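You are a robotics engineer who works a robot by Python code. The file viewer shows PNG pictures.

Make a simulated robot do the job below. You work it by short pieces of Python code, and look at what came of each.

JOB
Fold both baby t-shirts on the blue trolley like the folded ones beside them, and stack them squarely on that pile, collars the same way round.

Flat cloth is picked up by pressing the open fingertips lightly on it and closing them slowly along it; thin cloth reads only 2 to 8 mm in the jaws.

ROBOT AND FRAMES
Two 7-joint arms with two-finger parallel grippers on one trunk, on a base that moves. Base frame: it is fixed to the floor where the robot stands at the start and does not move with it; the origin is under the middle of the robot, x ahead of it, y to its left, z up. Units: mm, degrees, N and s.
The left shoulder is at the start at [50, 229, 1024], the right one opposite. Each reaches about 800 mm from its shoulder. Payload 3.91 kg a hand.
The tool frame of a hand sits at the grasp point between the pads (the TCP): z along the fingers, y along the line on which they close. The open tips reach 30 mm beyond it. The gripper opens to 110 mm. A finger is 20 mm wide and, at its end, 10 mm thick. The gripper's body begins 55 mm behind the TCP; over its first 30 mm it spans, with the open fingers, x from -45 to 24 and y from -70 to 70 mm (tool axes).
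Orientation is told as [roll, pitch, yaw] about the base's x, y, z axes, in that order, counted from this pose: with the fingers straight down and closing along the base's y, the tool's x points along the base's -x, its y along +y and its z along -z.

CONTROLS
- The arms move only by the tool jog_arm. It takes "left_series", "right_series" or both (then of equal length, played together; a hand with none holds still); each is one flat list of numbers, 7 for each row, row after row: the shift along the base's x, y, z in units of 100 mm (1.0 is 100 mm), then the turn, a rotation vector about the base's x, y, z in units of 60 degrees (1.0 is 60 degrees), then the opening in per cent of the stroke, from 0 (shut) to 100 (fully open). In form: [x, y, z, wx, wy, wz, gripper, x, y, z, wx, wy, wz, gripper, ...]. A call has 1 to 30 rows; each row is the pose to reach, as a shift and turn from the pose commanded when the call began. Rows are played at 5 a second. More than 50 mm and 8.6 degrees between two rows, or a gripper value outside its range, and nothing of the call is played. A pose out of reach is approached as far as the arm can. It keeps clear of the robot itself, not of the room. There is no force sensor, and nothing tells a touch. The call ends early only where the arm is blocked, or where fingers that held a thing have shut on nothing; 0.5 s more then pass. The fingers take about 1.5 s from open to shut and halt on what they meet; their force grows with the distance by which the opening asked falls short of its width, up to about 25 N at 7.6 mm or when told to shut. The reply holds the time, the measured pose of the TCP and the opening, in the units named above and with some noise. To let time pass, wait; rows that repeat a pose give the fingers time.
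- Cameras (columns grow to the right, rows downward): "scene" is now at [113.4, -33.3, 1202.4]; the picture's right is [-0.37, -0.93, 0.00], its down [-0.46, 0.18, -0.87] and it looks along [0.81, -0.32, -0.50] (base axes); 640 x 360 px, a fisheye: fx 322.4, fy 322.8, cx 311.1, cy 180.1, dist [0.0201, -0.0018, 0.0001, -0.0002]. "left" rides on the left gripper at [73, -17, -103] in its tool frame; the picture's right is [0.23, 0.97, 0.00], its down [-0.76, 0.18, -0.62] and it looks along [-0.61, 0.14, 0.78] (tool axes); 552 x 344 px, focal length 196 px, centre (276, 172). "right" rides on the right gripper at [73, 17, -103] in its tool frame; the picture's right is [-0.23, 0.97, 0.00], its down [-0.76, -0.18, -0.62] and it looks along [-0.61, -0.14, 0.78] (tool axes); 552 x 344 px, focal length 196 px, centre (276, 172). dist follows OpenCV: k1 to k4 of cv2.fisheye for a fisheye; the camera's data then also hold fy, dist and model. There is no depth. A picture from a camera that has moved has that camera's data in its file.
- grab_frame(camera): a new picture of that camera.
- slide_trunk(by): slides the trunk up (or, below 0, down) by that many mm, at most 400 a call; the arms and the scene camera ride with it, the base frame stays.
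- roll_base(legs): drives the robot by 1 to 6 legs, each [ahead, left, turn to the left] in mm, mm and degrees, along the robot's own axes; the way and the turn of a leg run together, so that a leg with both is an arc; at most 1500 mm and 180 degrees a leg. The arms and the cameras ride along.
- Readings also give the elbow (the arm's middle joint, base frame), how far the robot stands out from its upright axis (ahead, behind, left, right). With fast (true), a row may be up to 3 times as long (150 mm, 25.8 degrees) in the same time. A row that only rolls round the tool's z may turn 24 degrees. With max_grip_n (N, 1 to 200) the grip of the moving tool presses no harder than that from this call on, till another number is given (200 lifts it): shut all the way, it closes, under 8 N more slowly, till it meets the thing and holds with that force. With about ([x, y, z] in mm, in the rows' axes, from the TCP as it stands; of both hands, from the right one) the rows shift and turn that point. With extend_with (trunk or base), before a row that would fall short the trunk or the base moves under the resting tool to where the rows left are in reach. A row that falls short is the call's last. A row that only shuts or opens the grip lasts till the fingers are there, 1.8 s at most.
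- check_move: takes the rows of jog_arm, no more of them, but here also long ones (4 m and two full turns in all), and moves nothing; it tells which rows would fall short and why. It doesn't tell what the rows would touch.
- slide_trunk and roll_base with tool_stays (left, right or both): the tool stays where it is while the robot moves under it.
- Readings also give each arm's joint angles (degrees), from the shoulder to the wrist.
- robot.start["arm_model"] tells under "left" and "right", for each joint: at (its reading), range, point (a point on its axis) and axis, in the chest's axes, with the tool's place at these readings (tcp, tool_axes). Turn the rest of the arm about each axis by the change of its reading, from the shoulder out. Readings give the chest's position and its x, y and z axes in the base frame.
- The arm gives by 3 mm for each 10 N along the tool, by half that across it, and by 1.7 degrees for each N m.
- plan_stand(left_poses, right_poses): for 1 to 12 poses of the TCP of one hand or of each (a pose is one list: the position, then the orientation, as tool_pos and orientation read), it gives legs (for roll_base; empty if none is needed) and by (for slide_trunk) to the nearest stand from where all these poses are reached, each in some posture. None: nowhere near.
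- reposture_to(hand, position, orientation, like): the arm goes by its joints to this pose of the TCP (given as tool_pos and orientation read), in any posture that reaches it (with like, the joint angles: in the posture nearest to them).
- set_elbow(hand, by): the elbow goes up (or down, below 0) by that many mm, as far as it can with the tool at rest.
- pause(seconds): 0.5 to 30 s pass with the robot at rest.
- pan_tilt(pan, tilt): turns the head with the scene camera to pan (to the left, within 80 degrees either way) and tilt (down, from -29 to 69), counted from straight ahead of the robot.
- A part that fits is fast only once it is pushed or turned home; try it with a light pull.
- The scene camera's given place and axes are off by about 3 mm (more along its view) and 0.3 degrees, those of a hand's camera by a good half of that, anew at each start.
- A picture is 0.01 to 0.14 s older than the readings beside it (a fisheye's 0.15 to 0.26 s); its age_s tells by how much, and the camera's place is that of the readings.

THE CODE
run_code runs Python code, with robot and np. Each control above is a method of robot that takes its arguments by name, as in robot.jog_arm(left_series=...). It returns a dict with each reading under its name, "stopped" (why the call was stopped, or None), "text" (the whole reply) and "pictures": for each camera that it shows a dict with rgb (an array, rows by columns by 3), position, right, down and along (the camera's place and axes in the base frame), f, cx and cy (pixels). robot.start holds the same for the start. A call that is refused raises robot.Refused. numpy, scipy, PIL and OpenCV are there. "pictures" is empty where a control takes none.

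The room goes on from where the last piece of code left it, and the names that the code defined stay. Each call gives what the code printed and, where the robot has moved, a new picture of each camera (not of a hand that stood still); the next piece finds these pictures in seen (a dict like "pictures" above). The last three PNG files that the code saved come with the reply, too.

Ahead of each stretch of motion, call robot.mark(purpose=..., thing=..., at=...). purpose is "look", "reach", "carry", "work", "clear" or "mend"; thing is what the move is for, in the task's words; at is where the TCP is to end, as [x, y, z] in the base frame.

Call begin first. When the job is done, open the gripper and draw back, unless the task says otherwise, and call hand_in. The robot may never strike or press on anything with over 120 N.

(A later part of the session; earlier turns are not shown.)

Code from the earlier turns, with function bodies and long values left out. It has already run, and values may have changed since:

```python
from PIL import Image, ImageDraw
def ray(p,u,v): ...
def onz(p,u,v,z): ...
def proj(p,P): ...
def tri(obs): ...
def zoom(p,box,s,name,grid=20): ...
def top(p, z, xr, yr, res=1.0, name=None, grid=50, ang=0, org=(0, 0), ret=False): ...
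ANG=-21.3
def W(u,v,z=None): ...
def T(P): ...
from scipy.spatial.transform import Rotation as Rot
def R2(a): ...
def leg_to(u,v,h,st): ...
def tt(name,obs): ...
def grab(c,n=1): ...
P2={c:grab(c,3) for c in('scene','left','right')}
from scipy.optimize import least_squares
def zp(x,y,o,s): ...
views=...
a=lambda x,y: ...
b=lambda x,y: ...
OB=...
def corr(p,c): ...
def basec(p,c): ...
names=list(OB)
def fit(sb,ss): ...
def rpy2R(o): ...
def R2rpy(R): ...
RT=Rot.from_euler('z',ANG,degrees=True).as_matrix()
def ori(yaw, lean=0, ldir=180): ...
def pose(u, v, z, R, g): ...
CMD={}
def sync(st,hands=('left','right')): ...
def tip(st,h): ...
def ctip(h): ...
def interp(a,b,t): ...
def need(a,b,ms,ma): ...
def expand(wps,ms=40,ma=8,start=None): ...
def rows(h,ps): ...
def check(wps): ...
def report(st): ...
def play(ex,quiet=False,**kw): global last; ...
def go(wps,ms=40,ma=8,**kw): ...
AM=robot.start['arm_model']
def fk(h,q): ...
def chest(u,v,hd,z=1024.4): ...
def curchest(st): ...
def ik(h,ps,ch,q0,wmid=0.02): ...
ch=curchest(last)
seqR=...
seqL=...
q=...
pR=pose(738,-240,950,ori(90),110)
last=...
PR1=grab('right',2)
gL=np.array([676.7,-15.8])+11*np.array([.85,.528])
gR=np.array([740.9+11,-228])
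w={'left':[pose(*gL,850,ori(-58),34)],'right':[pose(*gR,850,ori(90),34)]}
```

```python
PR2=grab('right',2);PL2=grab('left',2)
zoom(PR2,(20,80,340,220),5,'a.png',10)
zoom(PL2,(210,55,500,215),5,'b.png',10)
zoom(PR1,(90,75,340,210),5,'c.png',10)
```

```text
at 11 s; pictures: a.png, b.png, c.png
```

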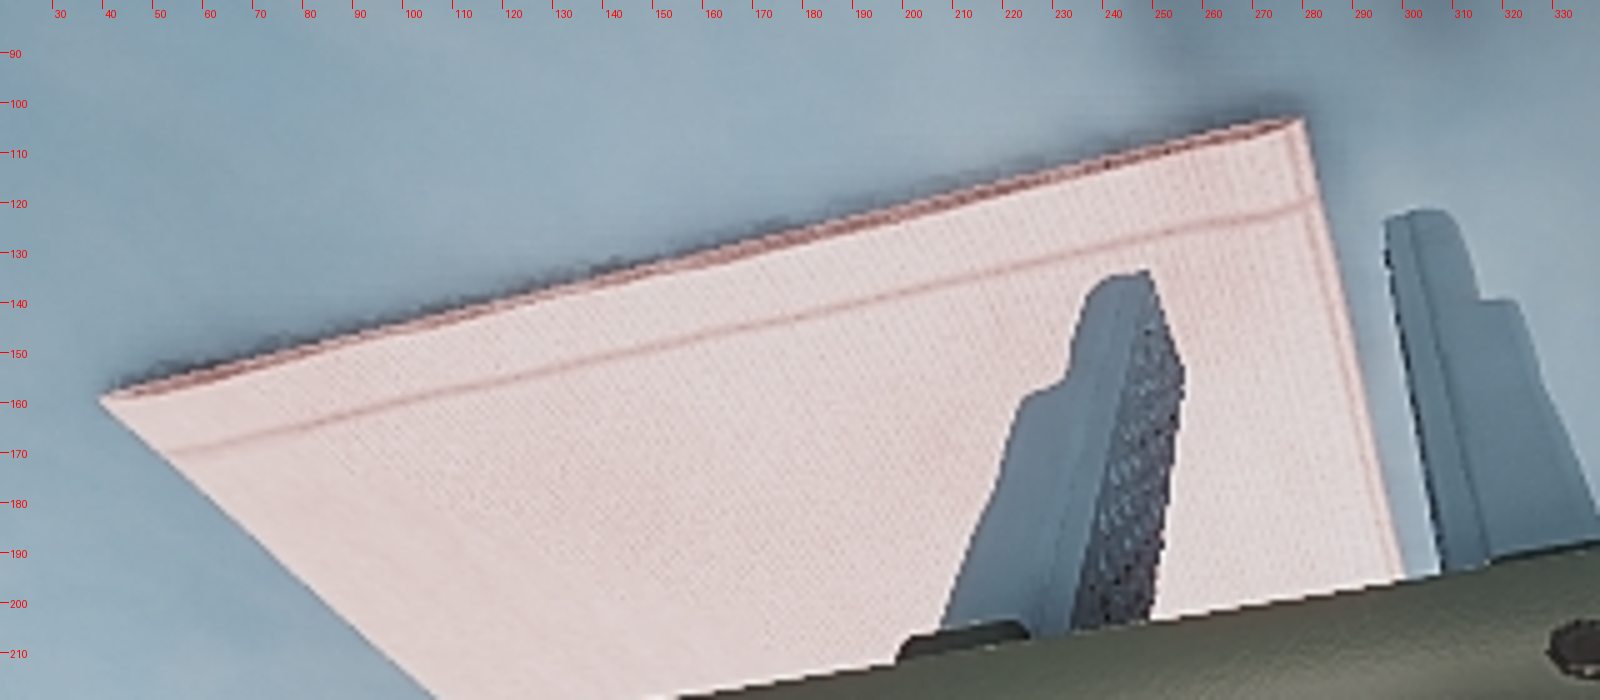

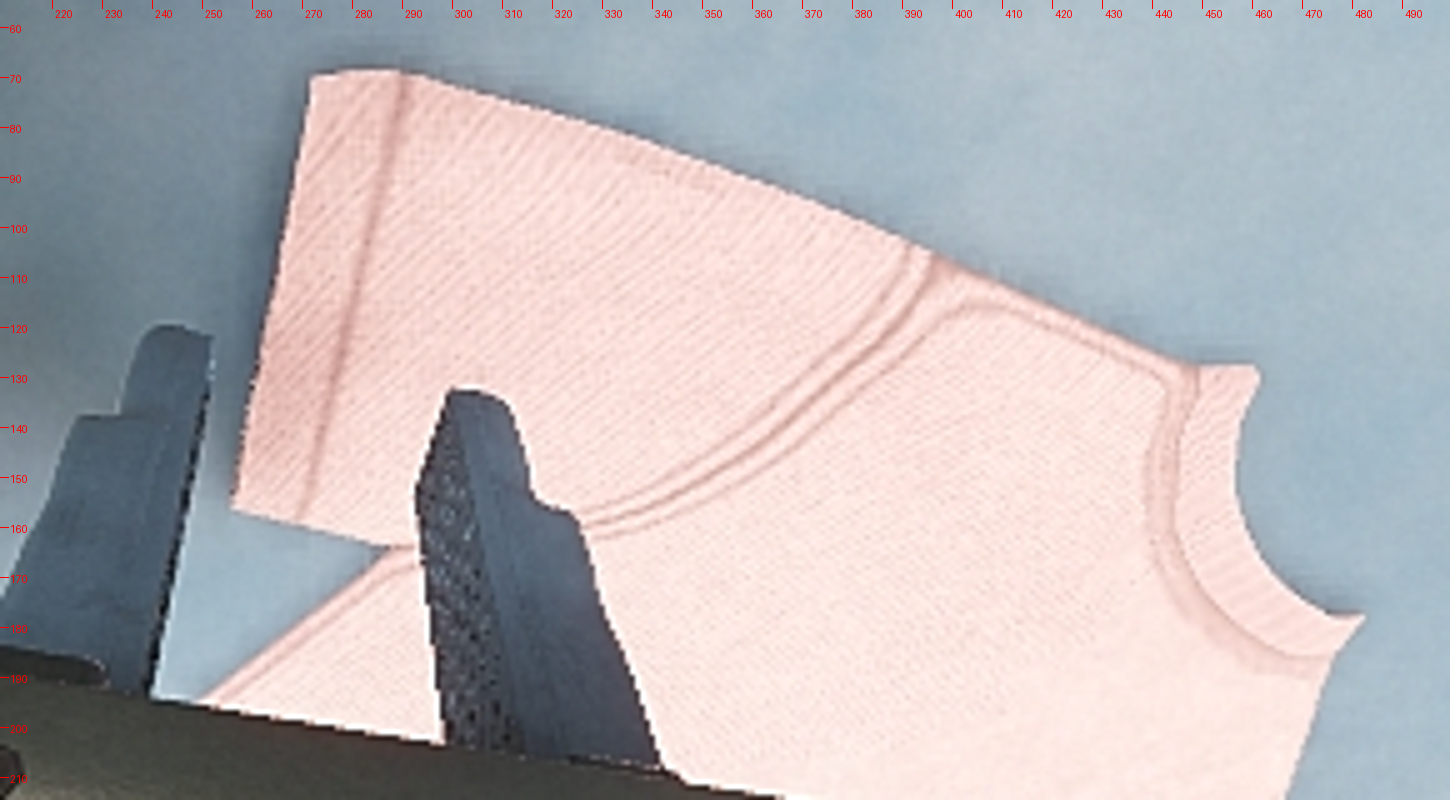

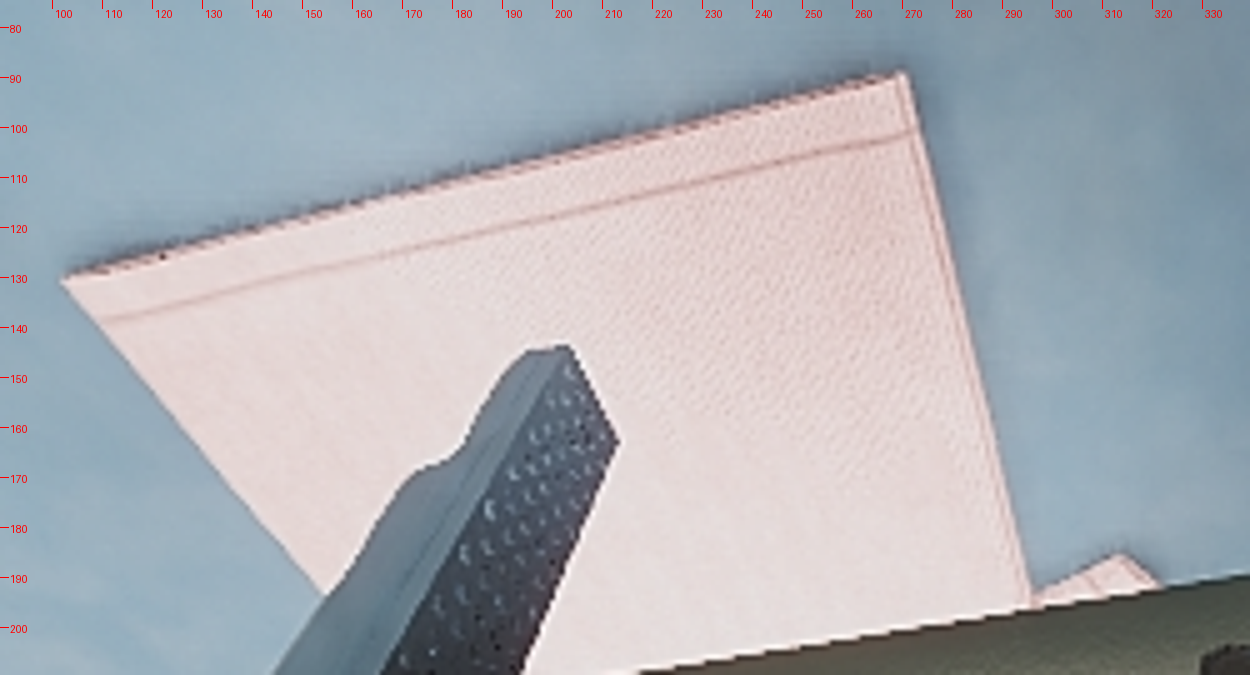

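```python
views['R2']=('right',PR1,1);views['R3']=('right',PR2,1);views['L3']=('left',PL2,1)
ra=lambda x,y:zp(x,y,(20,80),5);lb=lambda x,y:zp(x,y,(210,55),5);rc=lambda x,y:zp(x,y,(90,75),5)
OB['hemN'].update(R3=ra(1303,118),R2=rc(906,71));OB['hemF'].update(R3=ra(98,398),R2=rc(60,279))
OB['slNl'].update(R2=rc(1118,553),L3=lb(230,509));OB['apN'].update(R2=rc(1031,597),L3=lb(388,547))
OB['slNt'].update(L3=lb(311,76));OB['shN'].update(L3=lb(937,254));OB['colN'].update(L3=lb(1260,366));OB['colF'].update(L3=lb(1366,615))
xcal=fit(3,8)
for n,X in zip(names,xcal[22:].reshape(-1,3)): print(n,T(X).round(1))
tt('hemF R only',[(PR1,*OB['hemF']['R2']),(PR2,*OB['hemF']['R3'])])
tt('hemN R only',[(PR1,*OB['hemN']['R2']),(PR2,*OB['hemN']['R3']),(P2['right'],*OB['hemN']['R1'])])
for n in('colN','colF','shN'): tt(n+' L only',[(P2['left'],*OB[n]['L1']),(PL2,*OB[n]['L3'])])
for h,p in(('left',PL2),('right',PR2)):
    R=rpy2R(last[h+'_orientation']);t=np.array(last[h+'_tool_pos'])
    for sy in(-1,1):
        print(h,[proj(p,t+R@np.array([sx*10,sy*17,30])).round(1) for sx in(1,-1)])
print(lb(212,337),lb(450,390),lb(415,488),ra(1386,218),ra(1148,270),ra(1185,372))
```

```text
cost 28.471024654366367 scene [ 3.46  3.27 -4.75 -0.29  0.06  0.34] left [ 2.31  2.01  0.88 -0.07  0.41  0.12] right [ 4.88 -1.99  1.9   0.15  0.12  0.07] base [ 4.69 -2.39  0.09] z 807.0411608437953
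colN [828.5 112.9 805.2]
colF [917.7 111.6 806.9]
slFt [1087.8   15.1  808.7]
slFl [1043.6  -55.1  808. ]
apF [1008.9  -41.5  806.2]
shN [760.   76.5 806.9]
apN [737.8 -40.4 806.3]
slNl [703.4 -55.5 808.3]
slNt [658.   16.6 806.2]
hemN [ 739.5 -242.1  807.3]
hemF [1002.9 -241.9  807.6]
p_colL [ 933.3 -405.3  834.9]
p_colR [ 917.8 -486.8  834.8]
p_eye [ 801.6 -450.5  841. ]
p_beak [ 792.3 -476.   841.7]
p_nR [ 752.1 -493.6  833.6]
p_fR [ 892.3 -518.5  837. ]
p_fL [ 915.  -376.   836.9]
p_b [ 928.7 -371.8  808. ]
hemF R only [1013.7 -240.7  807.6] [0.9 0.9]
hemN R only [ 746.3 -239.   794.3] [1.6 1.7 3.3]
colN L only [829.2 111.8 798. ] [1.4 1.4]
colF L only [918.2 109.9 801.2] [1.3 1.3]
shN L only [759.4  75.2 798.3] [1.4 1.4]
left [array([257.7, 124.4]), array([253.4, 147.4])]
left [array([302.3, 134. ]), array([294.7, 155.6])]
right [array([251. , 134.2]), array([258.5, 155.7])]
right [array([295.5, 124.7]), array([299.7, 147.6])]
(251.9, 121.9) (299.5, 132.5) (292.5, 152.1) (296.7, 123.1) (249.1, 133.5) (256.5, 153.9)
at 11 s; pictures: none, as the robot has not moved
```

```python
gL=np.array([685.5,-6.4]); gR=np.array([751,-226])
robot.mark(purpose="reach",thing="near sleeve and hem corner of the pink t-shirt",at=[float(x) for x in W(*gL,833)])
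go({'left':[pose(*gL,810,ori(-58),34)],'right':[pose(*gR,810,ori(90),34)]},ms=22)
z={'left':810.,'right':810.};done={'left':False,'right':False}
e0={h:tip(last,h)[2]-ctip(h)[2] for h in z};print(e0)
for i in range(5):
    w={}
    for h,g,y in(('left',gL,-58),('right',gR,90)):
        if not done[h]: z[h]-=3; w[h]=[pose(*g,z[h],ori(y),34)]
    if not w: break
    go(w,quiet=True)
    for h in z:
        e=tip(last,h)[2]-ctip(h)[2];print(h,z[h],tip(last,h).round(1),round(e,2),last[h+'_orientation'])
        if e-e0[h]>0.9: done[h]=True
```

```text
left tip [685.4  -6.3 810. ] cmd [685.5  -6.4 810. ] grip 33.6 q [112.7, 24.8, -110.9, 124.2, 101.5, -69.8, 34.9] elb [ 679.  278. 1129.]
right tip [ 751.4 -226.   809.9] cmd [ 751. -226.  810.] grip 34.2 q [110.9, 44.0, -113.3, 119.2, 99.5, -75.7, -18.6] elb [ 642. -496. 1101.]
t 11.7 stopped None base [363.6 -69.5] 0.8000000000000007 chest z 1024.5
{'left': np.float64(9.138513314610464e-05), 'right': np.float64(-0.09958876742280154)}
left 807.0 [685.5  -6.6 807.3] 0.3 [0.1, -0.2, -79.4]
right 807.0 [ 751.6 -226.2  807.2] 0.2 [0.3, 0.0, 68.8]
left 804.0 [685.3  -6.6 804.2] 0.2 [0.1, -0.1, -79.4]
right 804.0 [ 751.7 -226.2  805.5] 1.5 [0.1, 0.0, 68.8]
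left 801.0 [685.4  -6.7 803.2] 2.2 [0.2, -0.2, -79.4]
right 804.0 [ 751.7 -226.1  805.4] 1.4 [-0.1, 0.0, 68.7]
at 13 s; pictures: scene, right, left
```

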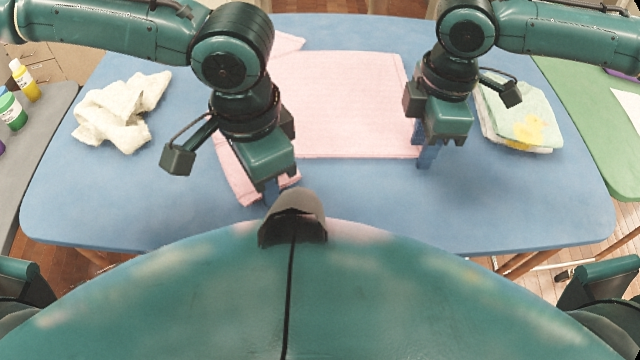

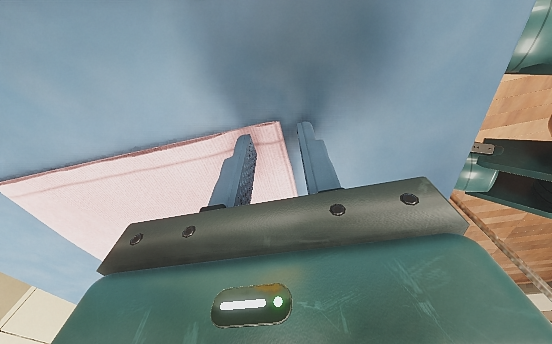

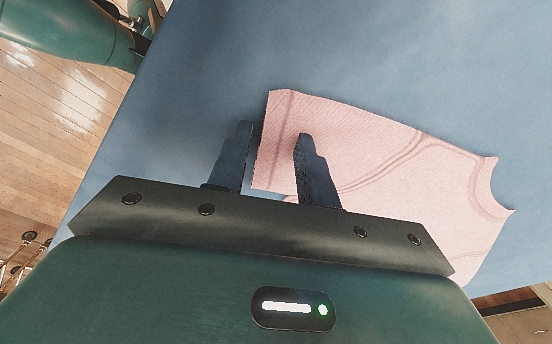

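```python
def closing(h,shift,n=7,dz=0):
    c=CMD[h];s=RT@np.array([shift[0],shift[1],dz]);o=[]
    for k in range(1,n+1): o.append((c[0]+s*k/n,c[1],c[2]*(1-k/n)))
    return o+[o[-1]]*2
robot.mark(purpose="work",thing="pinch the near sleeve and hem corner of the pink t-shirt",at=[float(x) for x in W(*(gL+[10,6]),833)])
play({'left':closing('left',12*np.array([.85,.528]),dz=0.5),'right':closing('right',[12,0])})
zoom(grab('left'),(200,60,400,210),4,'a.png',0);zoom(grab('right'),(170,70,370,220),4,'b.png',0)
```

```text
left tip [ 6.956e+02 -5.000e-01  8.031e+02] cmd [ 6.957e+02 -1.000e-01  8.015e+02] grip 4.2 q [111.5, 25.8, -111.8, 122.8, 100.4, -69.8, 32.8] elb [ 680.  283. 1123.]
right tip [ 762.8 -226.1  805.6] cmd [ 763. -226.  804.] grip 5.3 q [109.8, 43.3, -113.2, 116.7, 99.0, -75.5, -19.9] elb [ 646. -493. 1098.]
t 15.0 stopped None base [363.6 -69.5] 0.8000000000000007 chest z 1024.5
at 15 s; pictures: scene, right, left, a.png, b.png
```

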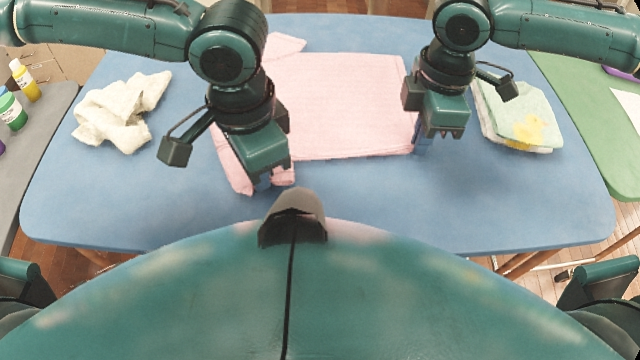

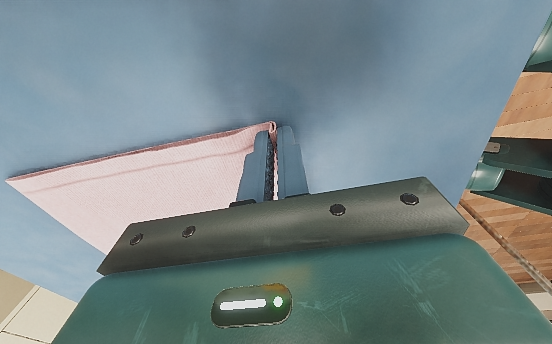

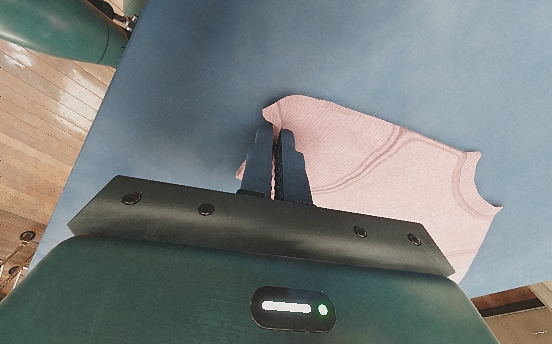

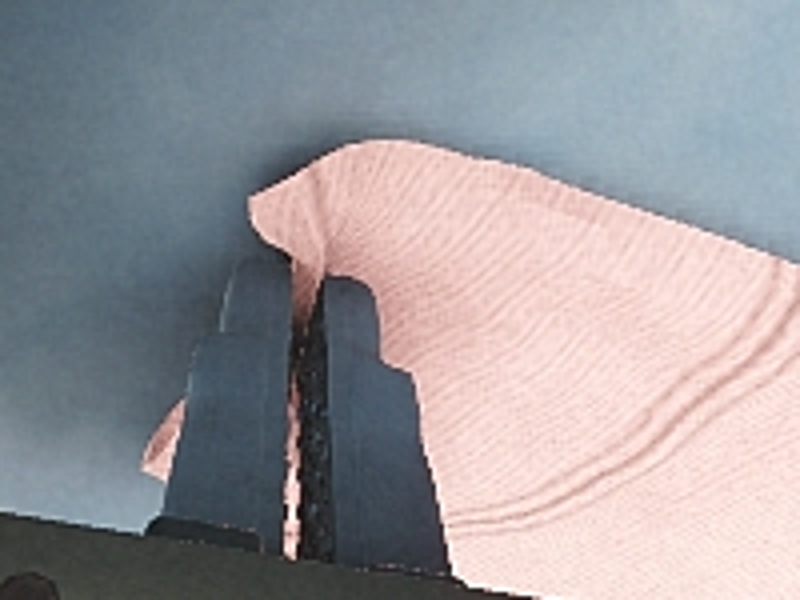

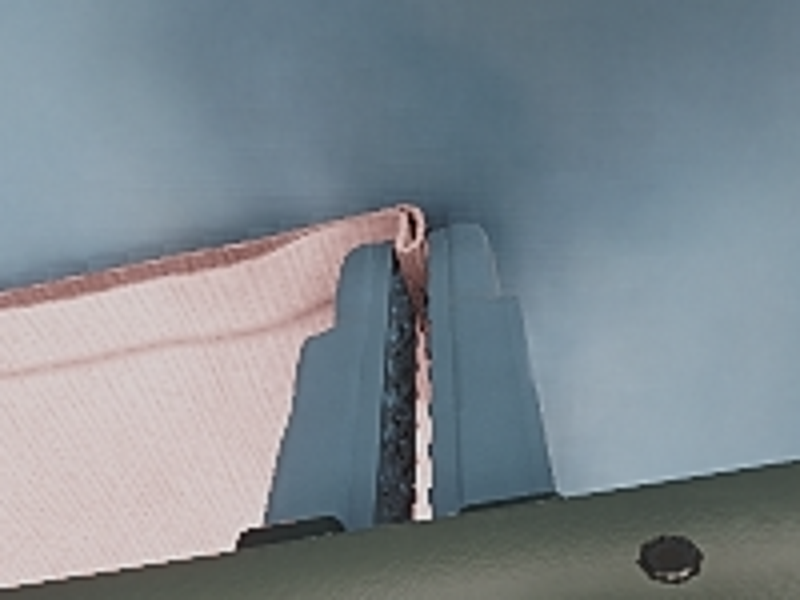

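```python
def SC(n=2): return corr(grab('scene',n),xcal[0:6])
S=SC()
for n,uv in(('hemF',(398.8,53.7)),('slFt',(274.2,29.5))): print(n,T(onz(S,*uv,807)))
top(S,807,(600,1150),(-300,200),0.6,'a.png',50,ANG)
def arc(p0,p1,hgt,yaw0,yaw1,lean1,ldir,n=10,g=0,lean0=0,ldir0=None):
    o=[];Ra=ori(yaw0,lean0,ldir if ldir0 is None else ldir0)
    for k in range(1,n+1):
        t=k/n;a=np.pi*t;s=(1-np.cos(a))/2
        s=0.8*s+0.2*t
        p=np.array(p0)+(np.array(p1)-np.array(p0))*s;p[2]+=hgt*np.sin(a)
        o.append(pose(*p,ori(yaw0+(yaw1-yaw0)*t,lean0+(lean1-lean0)*t,ldir),g))
    return o
wl=arc([695.7,-.1,803],[895,1,814],84,-58,-122,15,0)
wr=arc([763,-226,805.5],[829,-226,817],24,90,90,30,0)
print(check({'left':wl,'right':wr}))
```

```text
hemF [1003.99236658 -242.75851245  807.        ]
slFt [1092.0750941    14.58805164  807.        ]
every row is in reach
at 15 s; pictures: scene, a.png
```

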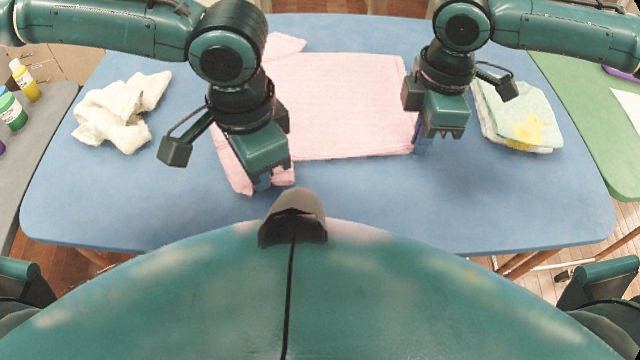

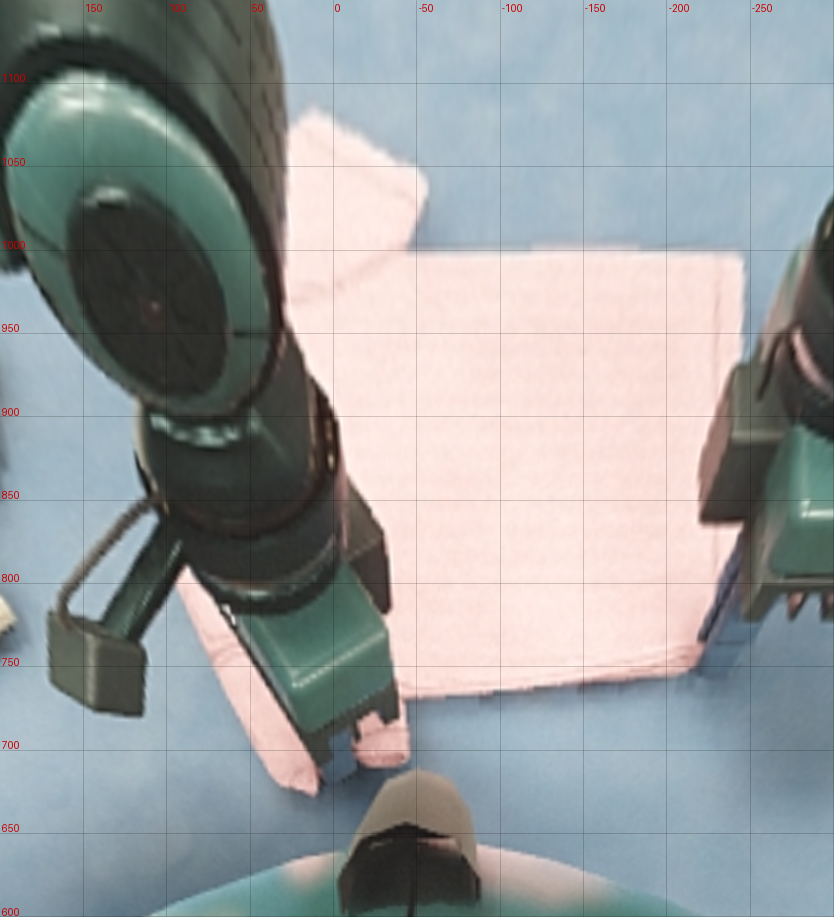

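```python
wl=arc([695.7,-.1,803],[893,1,814],84,-58,-122,15,0)
wr=arc([763,-226,805.5],[827,-226,817],24,90,90,30,0)
robot.mark(purpose="work",thing="fold the near side of the pink t-shirt in",at=[float(x) for x in wl[-1][0]])
play({'left':wl,'right':wr})
S=SC();top(S,807,(600,1150),(-300,200),0.6,'a.png',50,ANG)
```

```text
left tip [8.928e+02 4.000e-01 8.141e+02] cmd [893.   1. 814.] grip 3.9 q [96.2, 8.5, -102.6, 53.8, 112.1, -95.1, -78.7] elb [ 718.  191. 1053.]
right tip [ 827.5 -226.4  817.4] cmd [ 827. -226.  817.] grip 2.5 q [99.9, 24.9, -111.0, 69.0, 124.2, -100.5, -48.8] elb [ 704. -407. 1066.]
t 17.7 stopped None base [363.6 -69.5] 0.8000000000000007 chest z 1023.9
at 18 s; pictures: scene, right, left, a.png
```

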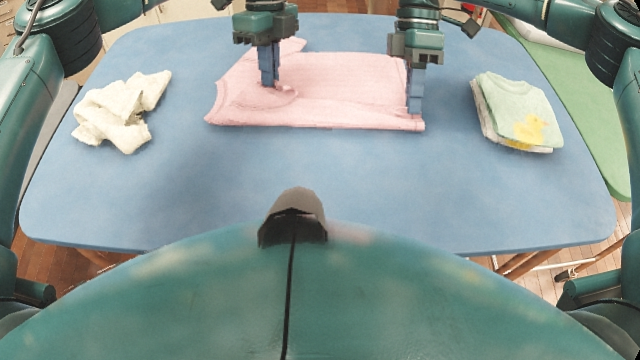

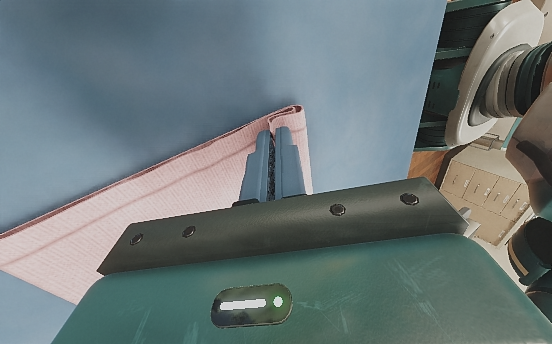

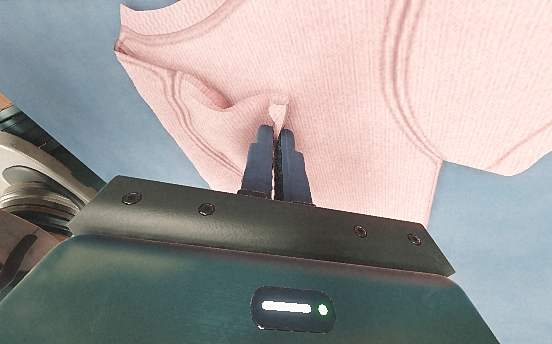

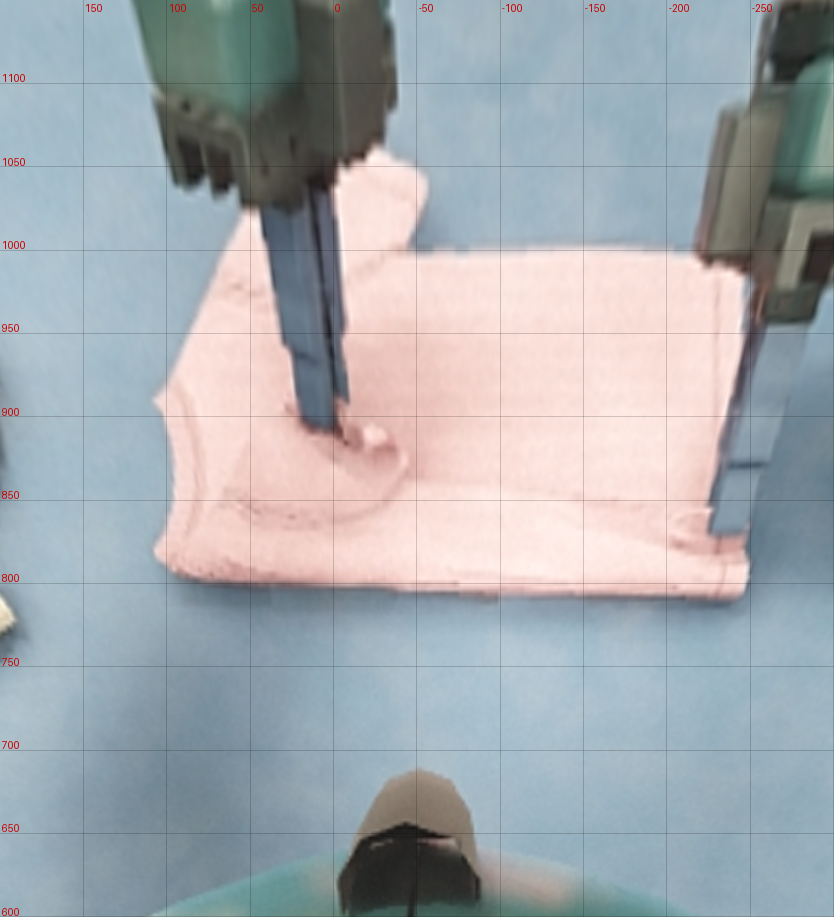

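```python
zoom(S,(195,40,335,140),8,'a.png',0);zoom(grab('left',2),(100,0,380,200),4.5,'b.png',0);zoom(grab('right',2),(200,80,340,200),7,'c.png',0)
```

```text
at 18 s; pictures: a.png, b.png, c.png
```

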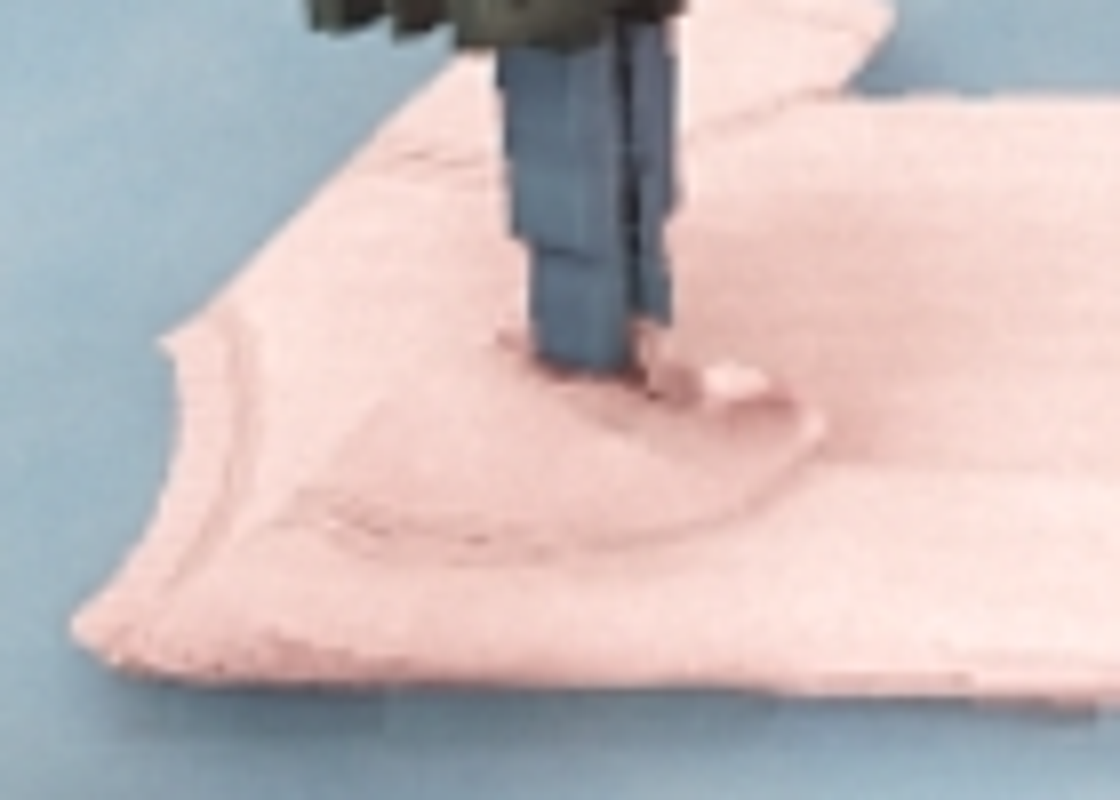

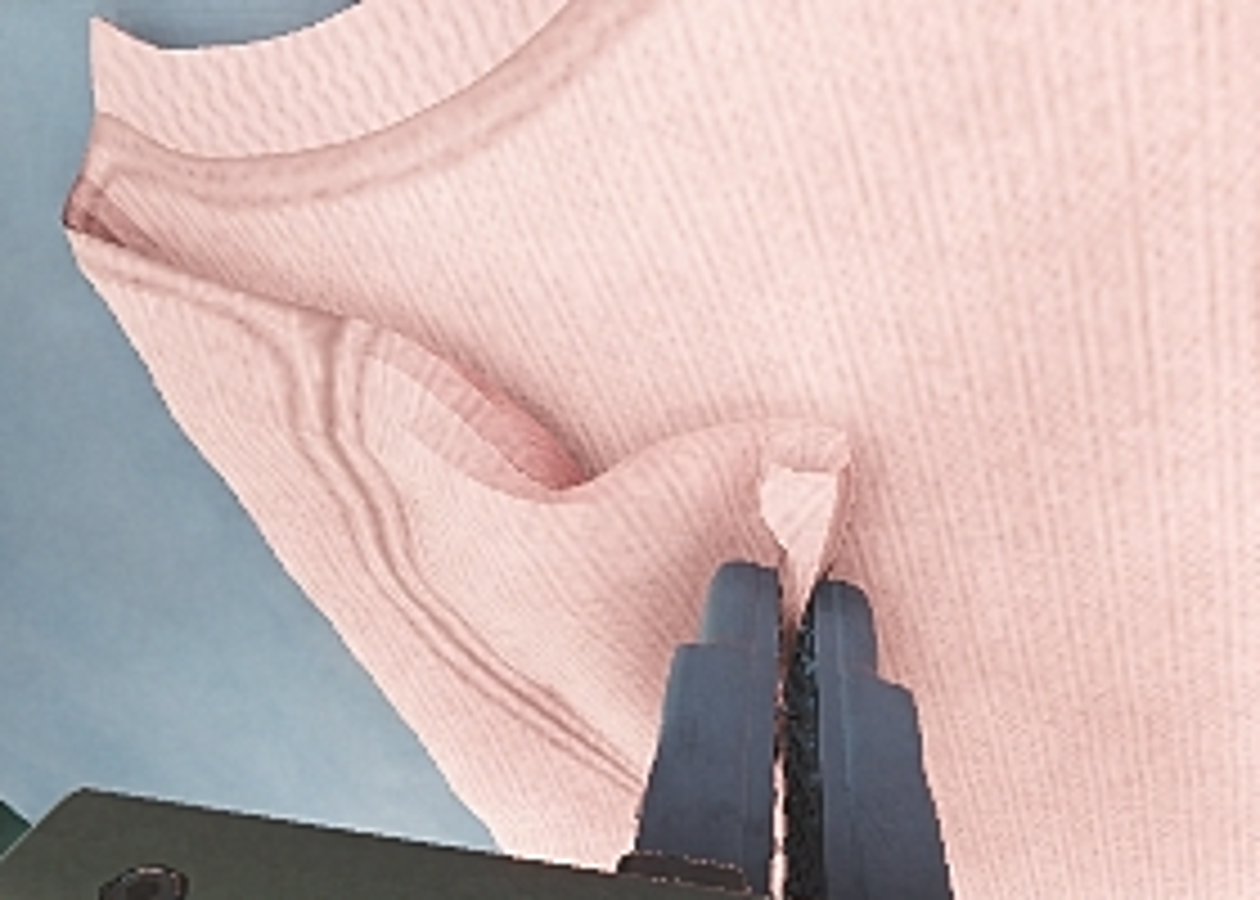

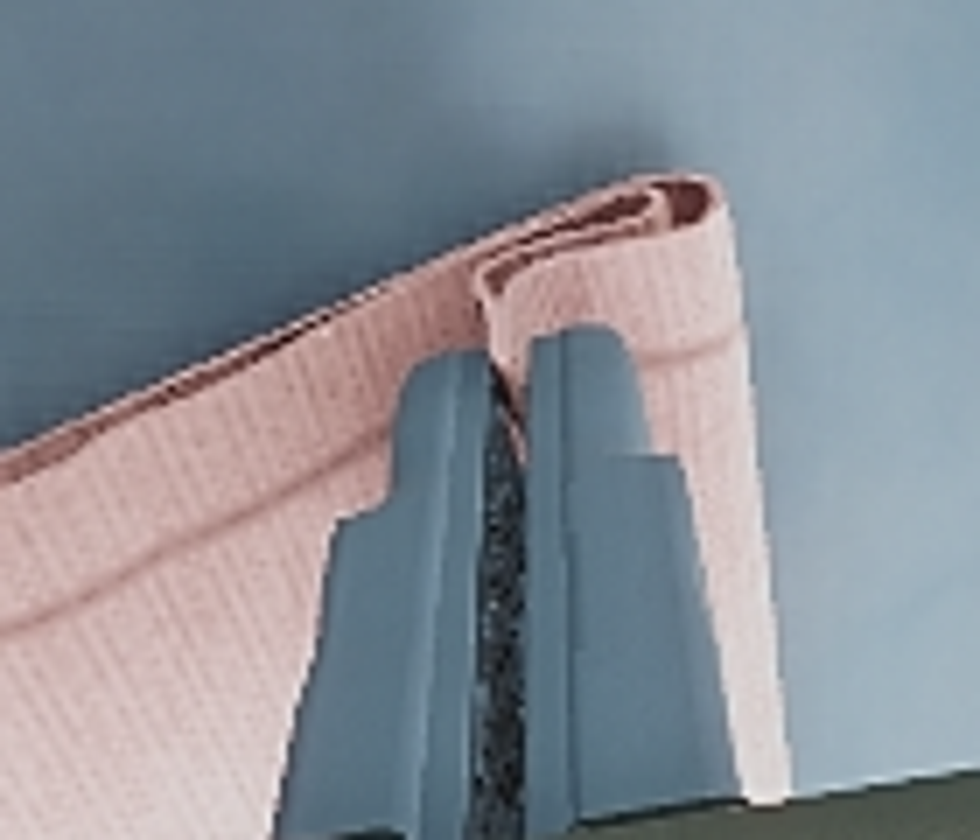

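```python
d=np.array([.85,-.53])
pl=np.array([896,0.]);
w={'left':[pose(*pl,814,ori(-122,10,0),0),pose(*(pl+12*d),816,ori(-122,5,0),24),pose(*(pl+12*d),816,ori(-122,5,0),24),pose(*(pl+38*d),820,ori(-122,0,0),26),pose(930,-10,900,ori(-122),34)],
   'right':[pose(838,-226,816,ori(90,16,0),0),pose(850,-226,817,ori(90,8,0),24),pose(850,-226,817,ori(90,8,0),24),pose(876,-226,819,ori(90,0,0),26),pose(900,-226,900,ori(90),34)]}
print(check(w))
robot.mark(purpose="clear",thing="near side of the pink t-shirt",at=[float(x) for x in w['left'][-1][0]])
go(w,ms=[10,6,10,12,35])
S=SC();top(S,807,(600,1150),(-300,200),0.6,'a.png',50,ANG)
```

```text
every row is in reach
left tip [930.3 -10.3 900.8] cmd [930. -10. 900.] grip 34.4 q [105.7, 8.9, -100.5, 57.0, 107.4, -91.9, -75.7] elb [ 709.  193. 1105.]
right tip [ 900.6 -226.4  900.6] cmd [ 900. -226.  900.] grip 34.2 q [112.8, 29.3, -108.8, 78.1, 111.0, -87.4, -44.3] elb [ 678. -429. 1127.]
t 20.4 stopped None base [363.6 -69.5] 0.8000000000000007 chest z 1024.5
at 20 s; pictures: scene, right, left, a.png
```

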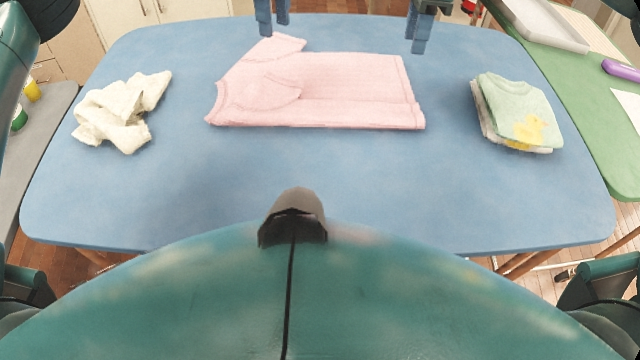

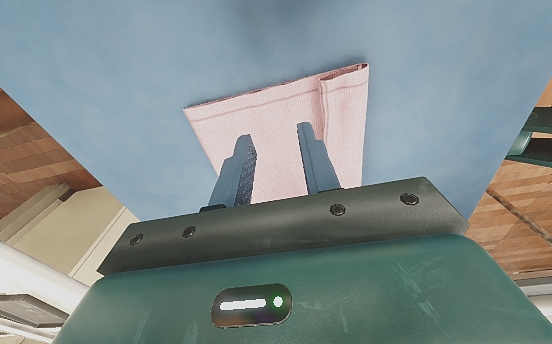

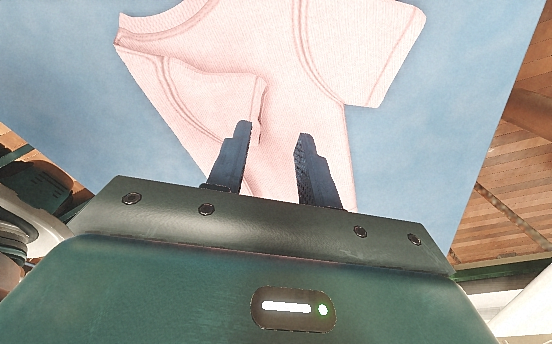

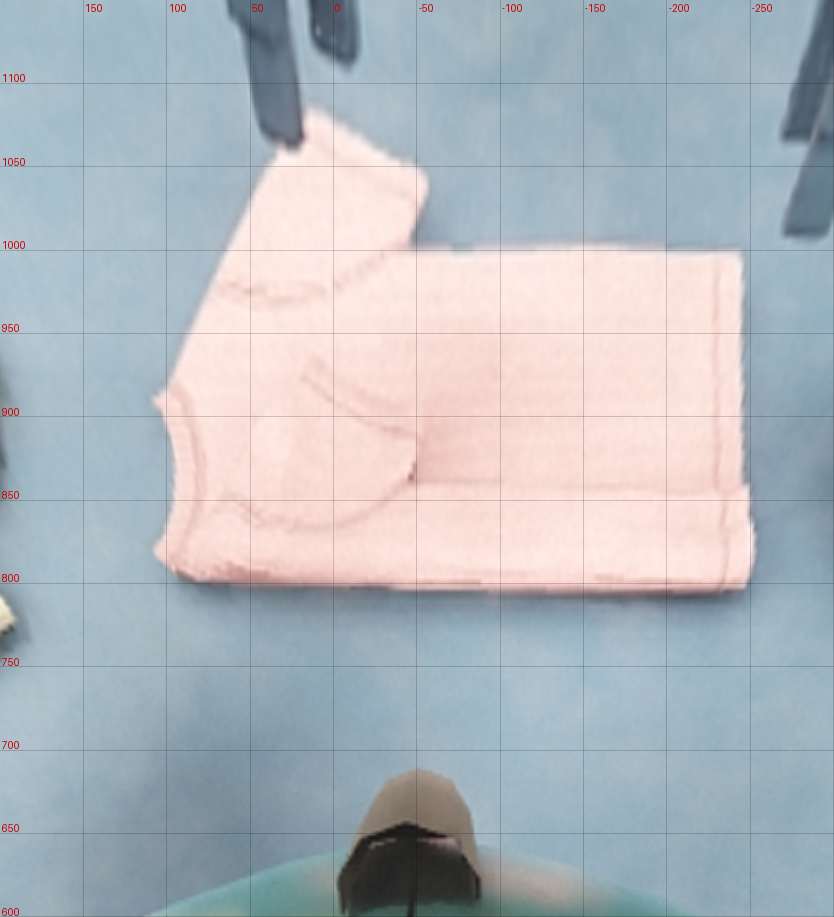

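```python
LP=[pose(1058,-7,803,ori(-122),34),pose(940,0,890,ori(-90,15,180),0),pose(840,0,820,ori(-58,30,180),0),pose(922,85,805,ori(-180),34),pose(922,-75,960,ori(-180),0),pose(922,-225,825,ori(-180,15,-90),0),pose(922,-75,805,ori(-180),0),pose(770,-380,1000,ori(-99),0),pose(770,-380,850,ori(-99),0)]
RP=[pose(988,-226,805,ori(90),34),pose(940,-226,835,ori(90,15,180),0),pose(905,-226,815,ori(90,30,180),0),pose(816,85,805,ori(0),34),pose(816,-75,960,ori(0),0),pose(816,-225,825,ori(0,15,-90),0),pose(816,-75,805,ori(0),0),pose(755,-485,1000,ori(81),0),pose(755,-485,850,ori(81),0)]
for st in[(425,-110,0),(425,-130,-4),(420,-110,-6),(425,-170,0),(425,-200,0),(425,-200,5)]:
    ch=chest(*st);print(st)
    for h,PS in(('left',LP),('right',RP)):
        q=np.array(last[h+'_joint angles']);o=[]
        for ps in PS:
            q,e,el=ik(h,ps,ch,q);o.append('%d(q2 %d q4 %d)'%(e,q[1],q[3]))
        print('  ',h,' '.join(o))
r=robot.plan_stand(left_poses=[list(p[0])+list(R2rpy(p[1])) for p in LP[:3]],right_poses=[list(p[0])+list(R2rpy(p[1])) for p in RP[:3]]);print(r['text'])
zoom(PR1,(360,0,552,240),4,'a.png',10)
```

```text
(425, -110, 0)
   left 0(q2 3 q4 32) 0(q2 31 q4 97) 0(q2 38 q4 132) 0(q2 41 q4 93) 0(q2 13 q4 73) 8(q2 -22 q4 37) 0(q2 16 q4 81) 48(q2 -22 q4 58) 43(q2 -22 q4 67)
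   right 0(q2 21 q4 69) 0(q2 33 q4 99) 0(q2 38 q4 119) 0(q2 -20 q4 61) 0(q2 9 q4 90) 0(q2 48 q4 118) 0(q2 9 q4 97) 0(q2 77 q4 112) 0(q2 87 q4 124)
(425, -130, -4)
   left 0(q2 16 q4 46) 0(q2 40 q4 103) 0(q2 48 q4 137) 0(q2 50 q4 97) 0(q2 22 q4 81) 0(q2 -13 q4 48) 0(q2 25 q4 88) 19(q2 -22 q4 54) 11(q2 -22 q4 64)
   right 0(q2 11 q4 60) 0(q2 23 q4 93) 0(q2 29 q4 114) 24(q2 -22 q4 62) 0(q2 0 q4 82) 0(q2 39 q4 113) 0(q2 1 q4 90) 0(q2 70 q4 111) 0(q2 78 q4 123)
(420, -110, -6)
   left 0(q2 16 q4 46) 0(q2 39 q4 102) 0(q2 46 q4 136) 0(q2 50 q4 98) 0(q2 22 q4 80) 0(q2 -15 q4 42) 0(q2 25 q4 87) 26(q2 -22 q4 52) 18(q2 -22 q4 61)
   right 0(q2 9 q4 57) 0(q2 23 q4 91) 0(q2 30 q4 113) 19(q2 -22 q4 62) 0(q2 1 q4 83) 0(q2 39 q4 111) 0(q2 2 q4 90) 0(q2 68 q4 107) 0(q2 76 q4 119)
(425, -170, 0)
   left 0(q2 13 q4 40) 0(q2 41 q4 100) 0(q2 53 q4 136) 0(q2 48 q4 93) 0(q2 23 q4 80) 0(q2 -11 q4 53) 0(q2 26 q4 87) 6(q2 -22 q4 56) 0(q2 -22 q4 67)
   right 0(q2 12 q4 62) 0(q2 22 q4 94) 0(q2 26 q4 114) 36(q2 -22 q4 60) 0(q2 -1 q4 79) 0(q2 37 q4 115) 0(q2 -1 q4 86) 0(q2 71 q4 117) 0(q2 79 q4 129)
(425, -200, 0)
   left 0(q2 17 q4 41) 0(q2 45 q4 101) 0(q2 60 q4 137) 0(q2 52 q4 92) 0(q2 27 q4 82) 0(q2 -5 q4 61) 0(q2 30 q4 90) 0(q2 -18 q4 63) 0(q2 -16 q4 75)
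   right 0(q2 7 q4 58) 0(q2 17 q4 90) 0(q2 20 q4 110) 57(q2 -22 q4 61) 0(q2 -7 q4 72) 0(q2 31 q4 112) 0(q2 -6 q4 80) 0(q2 67 q4 118) 0(q2 74 q4 131)
(425, -200, 5)
   left 0(q2 3 q4 24) 0(q2 37 q4 96) 0(q2 53 q4 133) 0(q2 43 q4 86) 0(q2 20 q4 76) 0(q2 -13 q4 53) 0(q2 23 q4 84) 3(q2 -22 q4 58) 0(q2 -22 q4 70)
   right 0(q2 15 q4 66) 0(q2 24 q4 96) 0(q2 26 q4 115) 35(q2 -22 q4 56) 0(q2 -1 q4 78) 0(q2 38 q4 117) 0(q2 0 q4 85) 0(q2 74 q4 121) 0(q2 83 q4 134)
legs: [[75.0, -75.0, 0.0]]
by: 0.0
at 20 s; pictures: scene, a.png
```

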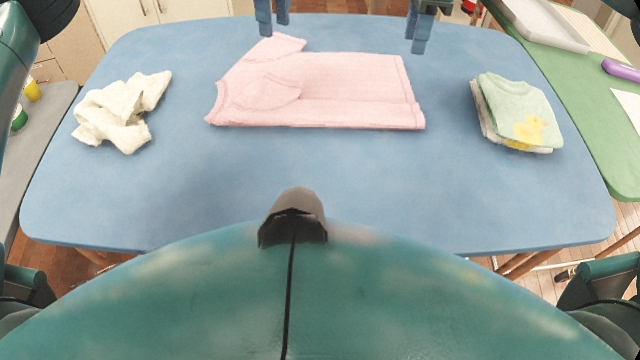

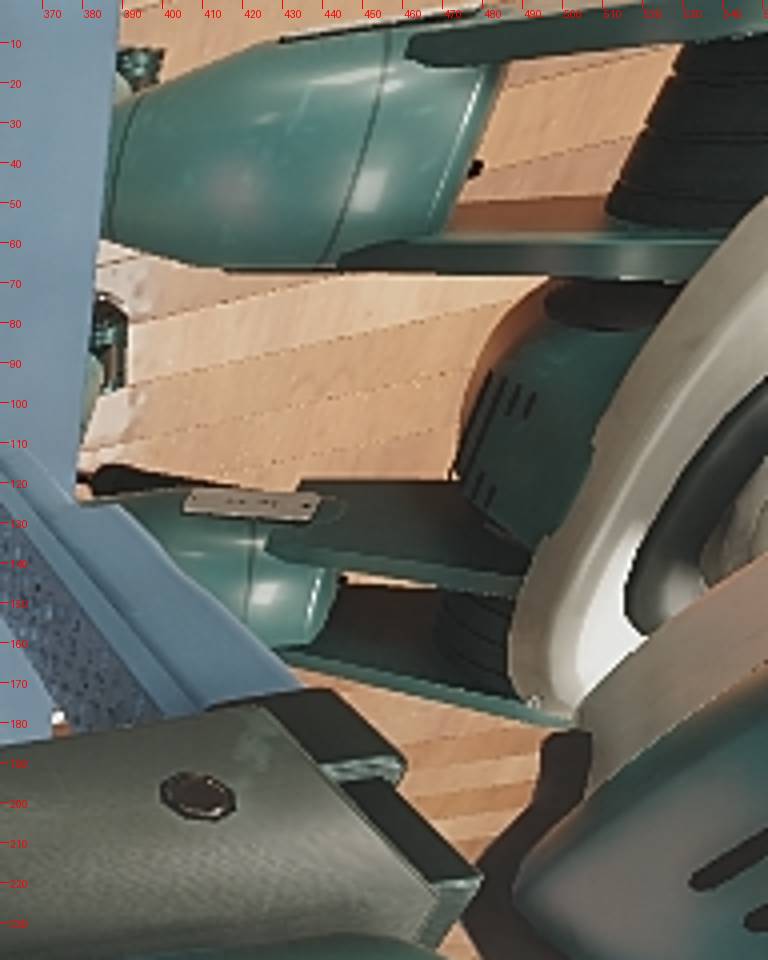

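```python
robot.mark(purpose="reach",thing="far sleeve and hem corner of the pink t-shirt",at=[float(x) for x in W(1058,-7,870)])
last=robot.roll_base(legs=[leg_to(430,-110,ANG-1,last)]);sync(last);report(last)
gL=np.array([1058,-7.]);gR=np.array([988,-226.])
w={'left':[pose(*gL,835,ori(-122),34)],'right':[pose(*gR,835,ori(90),34)]}
c=check(w);print(c)
if c.startswith('every') and not last['stopped']:
    go(w,ms=30)
    PL=grab('left',2);PR=grab('right',2);S=SC()
    ims=[np.array(top(p,807,(780,1130),(-290,140),0.7,None,50,ANG)) for p in (S,PL,PR)]
    Image.fromarray(np.hstack(ims)).save('a.png')
```

```text
left tip [996.7 -66.4 900.1] cmd [996.7 -66.4 900.1] grip 34.4 q [105.7, 9.0, -100.5, 57.3, 107.3, -91.8, -75.6] elb [ 782.  144. 1105.]
right tip [ 960.9 -281.6  899.7] cmd [ 960.9 -281.6  899.7] grip 34.2 q [112.8, 29.3, -108.8, 78.2, 110.9, -87.3, -44.2] elb [ 732. -478. 1127.]
t 21.7 stopped None base [ 430.3 -108.9] -1.3000000000000007 chest z 1024.7
every row is in reach
left tip [1057.6   -6.8  835.1] cmd [1058.   -7.  835.] grip 34.4 q [96.7, 6.9, -101.5, 37.8, 102.9, -88.8, -91.1] elb [ 792.  133. 1057.]
right tip [ 988.3 -225.5  835.5] cmd [ 988. -226.  835.] grip 34.2 q [103.8, 18.7, -108.5, 68.4, 107.5, -82.3, -44.6] elb [ 767. -425. 1090.]
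t 23.0 stopped None base [ 430.7 -109.1] -1.3000000000000007 chest z 1024.8
at 23 s; pictures: scene, right, left, a.png
```

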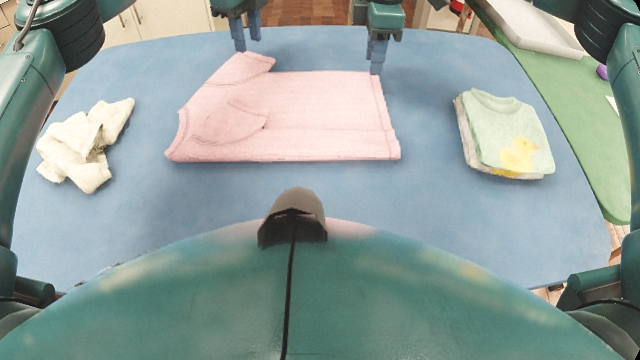

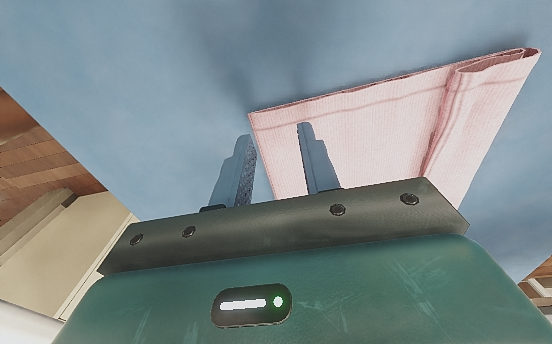

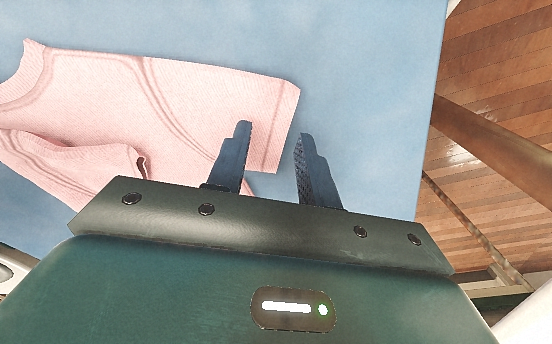

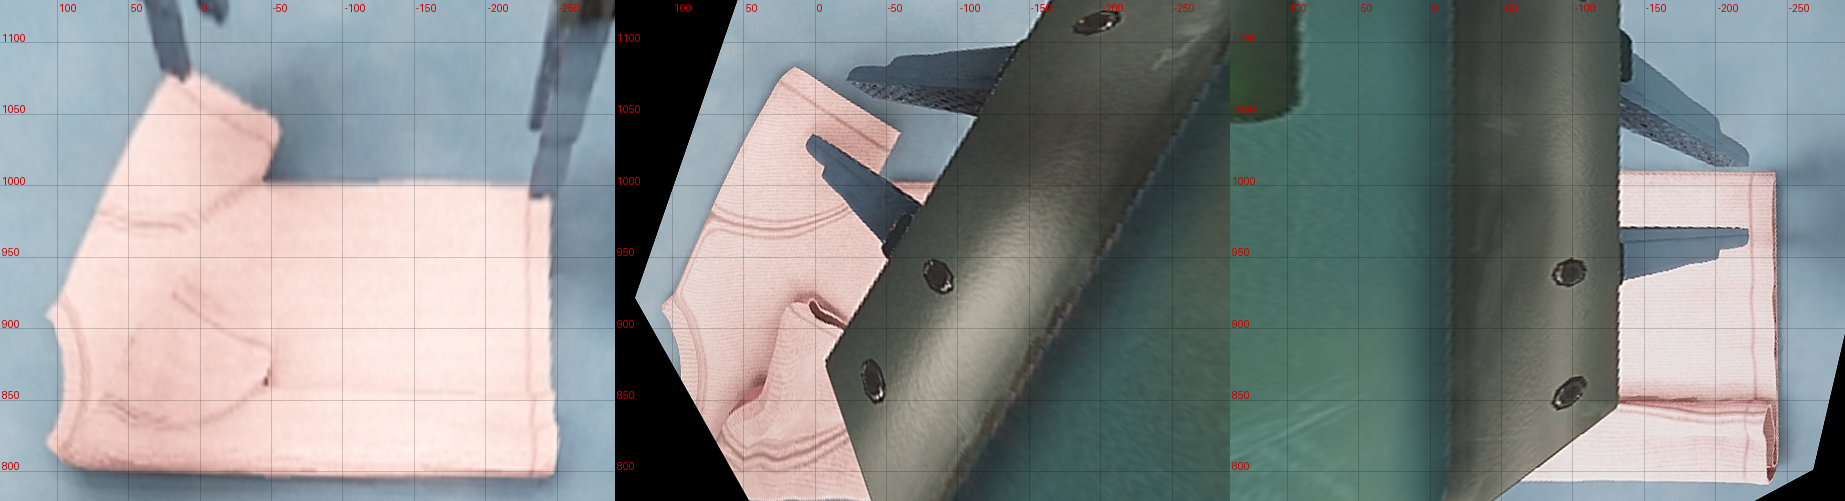

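```python
def touch(spec,z0,step=2.5,thr=1.0,ms=22,nmax=5):
    # spec: hand -> (u,v,R,g); z0: hand -> first height
    z=dict(z0);go({h:[pose(s[0],s[1],z[h],s[2],s[3])] for h,s in spec.items()},ms=ms,quiet=True)
    for i in range(nmax):
        e={h:tip(last,h)[2]-ctip(h)[2] for h in spec};print({h:(z[h],round(float(e[h]),1)) for h in spec})
        w={}
        for h,s in spec.items():
            if e[h]<thr: z[h]-=step;w[h]=[pose(s[0],s[1],z[h],s[2],s[3])]
        if not w or last['stopped']: break
        go(w,quiet=True)
    report(last)
robot.mark(purpose="reach",thing="far sleeve and hem corner of the pink t-shirt",at=[float(x) for x in W(1058,-10,833)])
touch({'left':(1058,-10,ori(-122),34),'right':(997,-224,ori(90),34)},{'left':802,'right':804},ms=16)
zoom(grab('left'),(200,60,400,210),4,'a.png',0);zoom(grab('right'),(170,70,370,220),4,'b.png',0)
```

```text
{'left': (802, 1.9), 'right': (804, 2.2)}
left tip [1057.3  -10.1  803.9] cmd [1058.  -10.  802.] grip 34.4 q [93.6, 6.6, -101.6, 37.9, 101.3, -86.1, -90.6] elb [ 793.  131. 1040.]
right tip [ 996.7 -223.7  806.2] cmd [ 997. -224.  804.] grip 34.2 q [101.0, 16.9, -110.3, 65.3, 107.0, -79.4, -46.1] elb [ 771. -415. 1076.]
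t 24.0 stopped None base [ 430.6 -109.2] -1.3000000000000007 chest z 1024.6
at 24 s; pictures: scene, right, left, a.png, b.png
```

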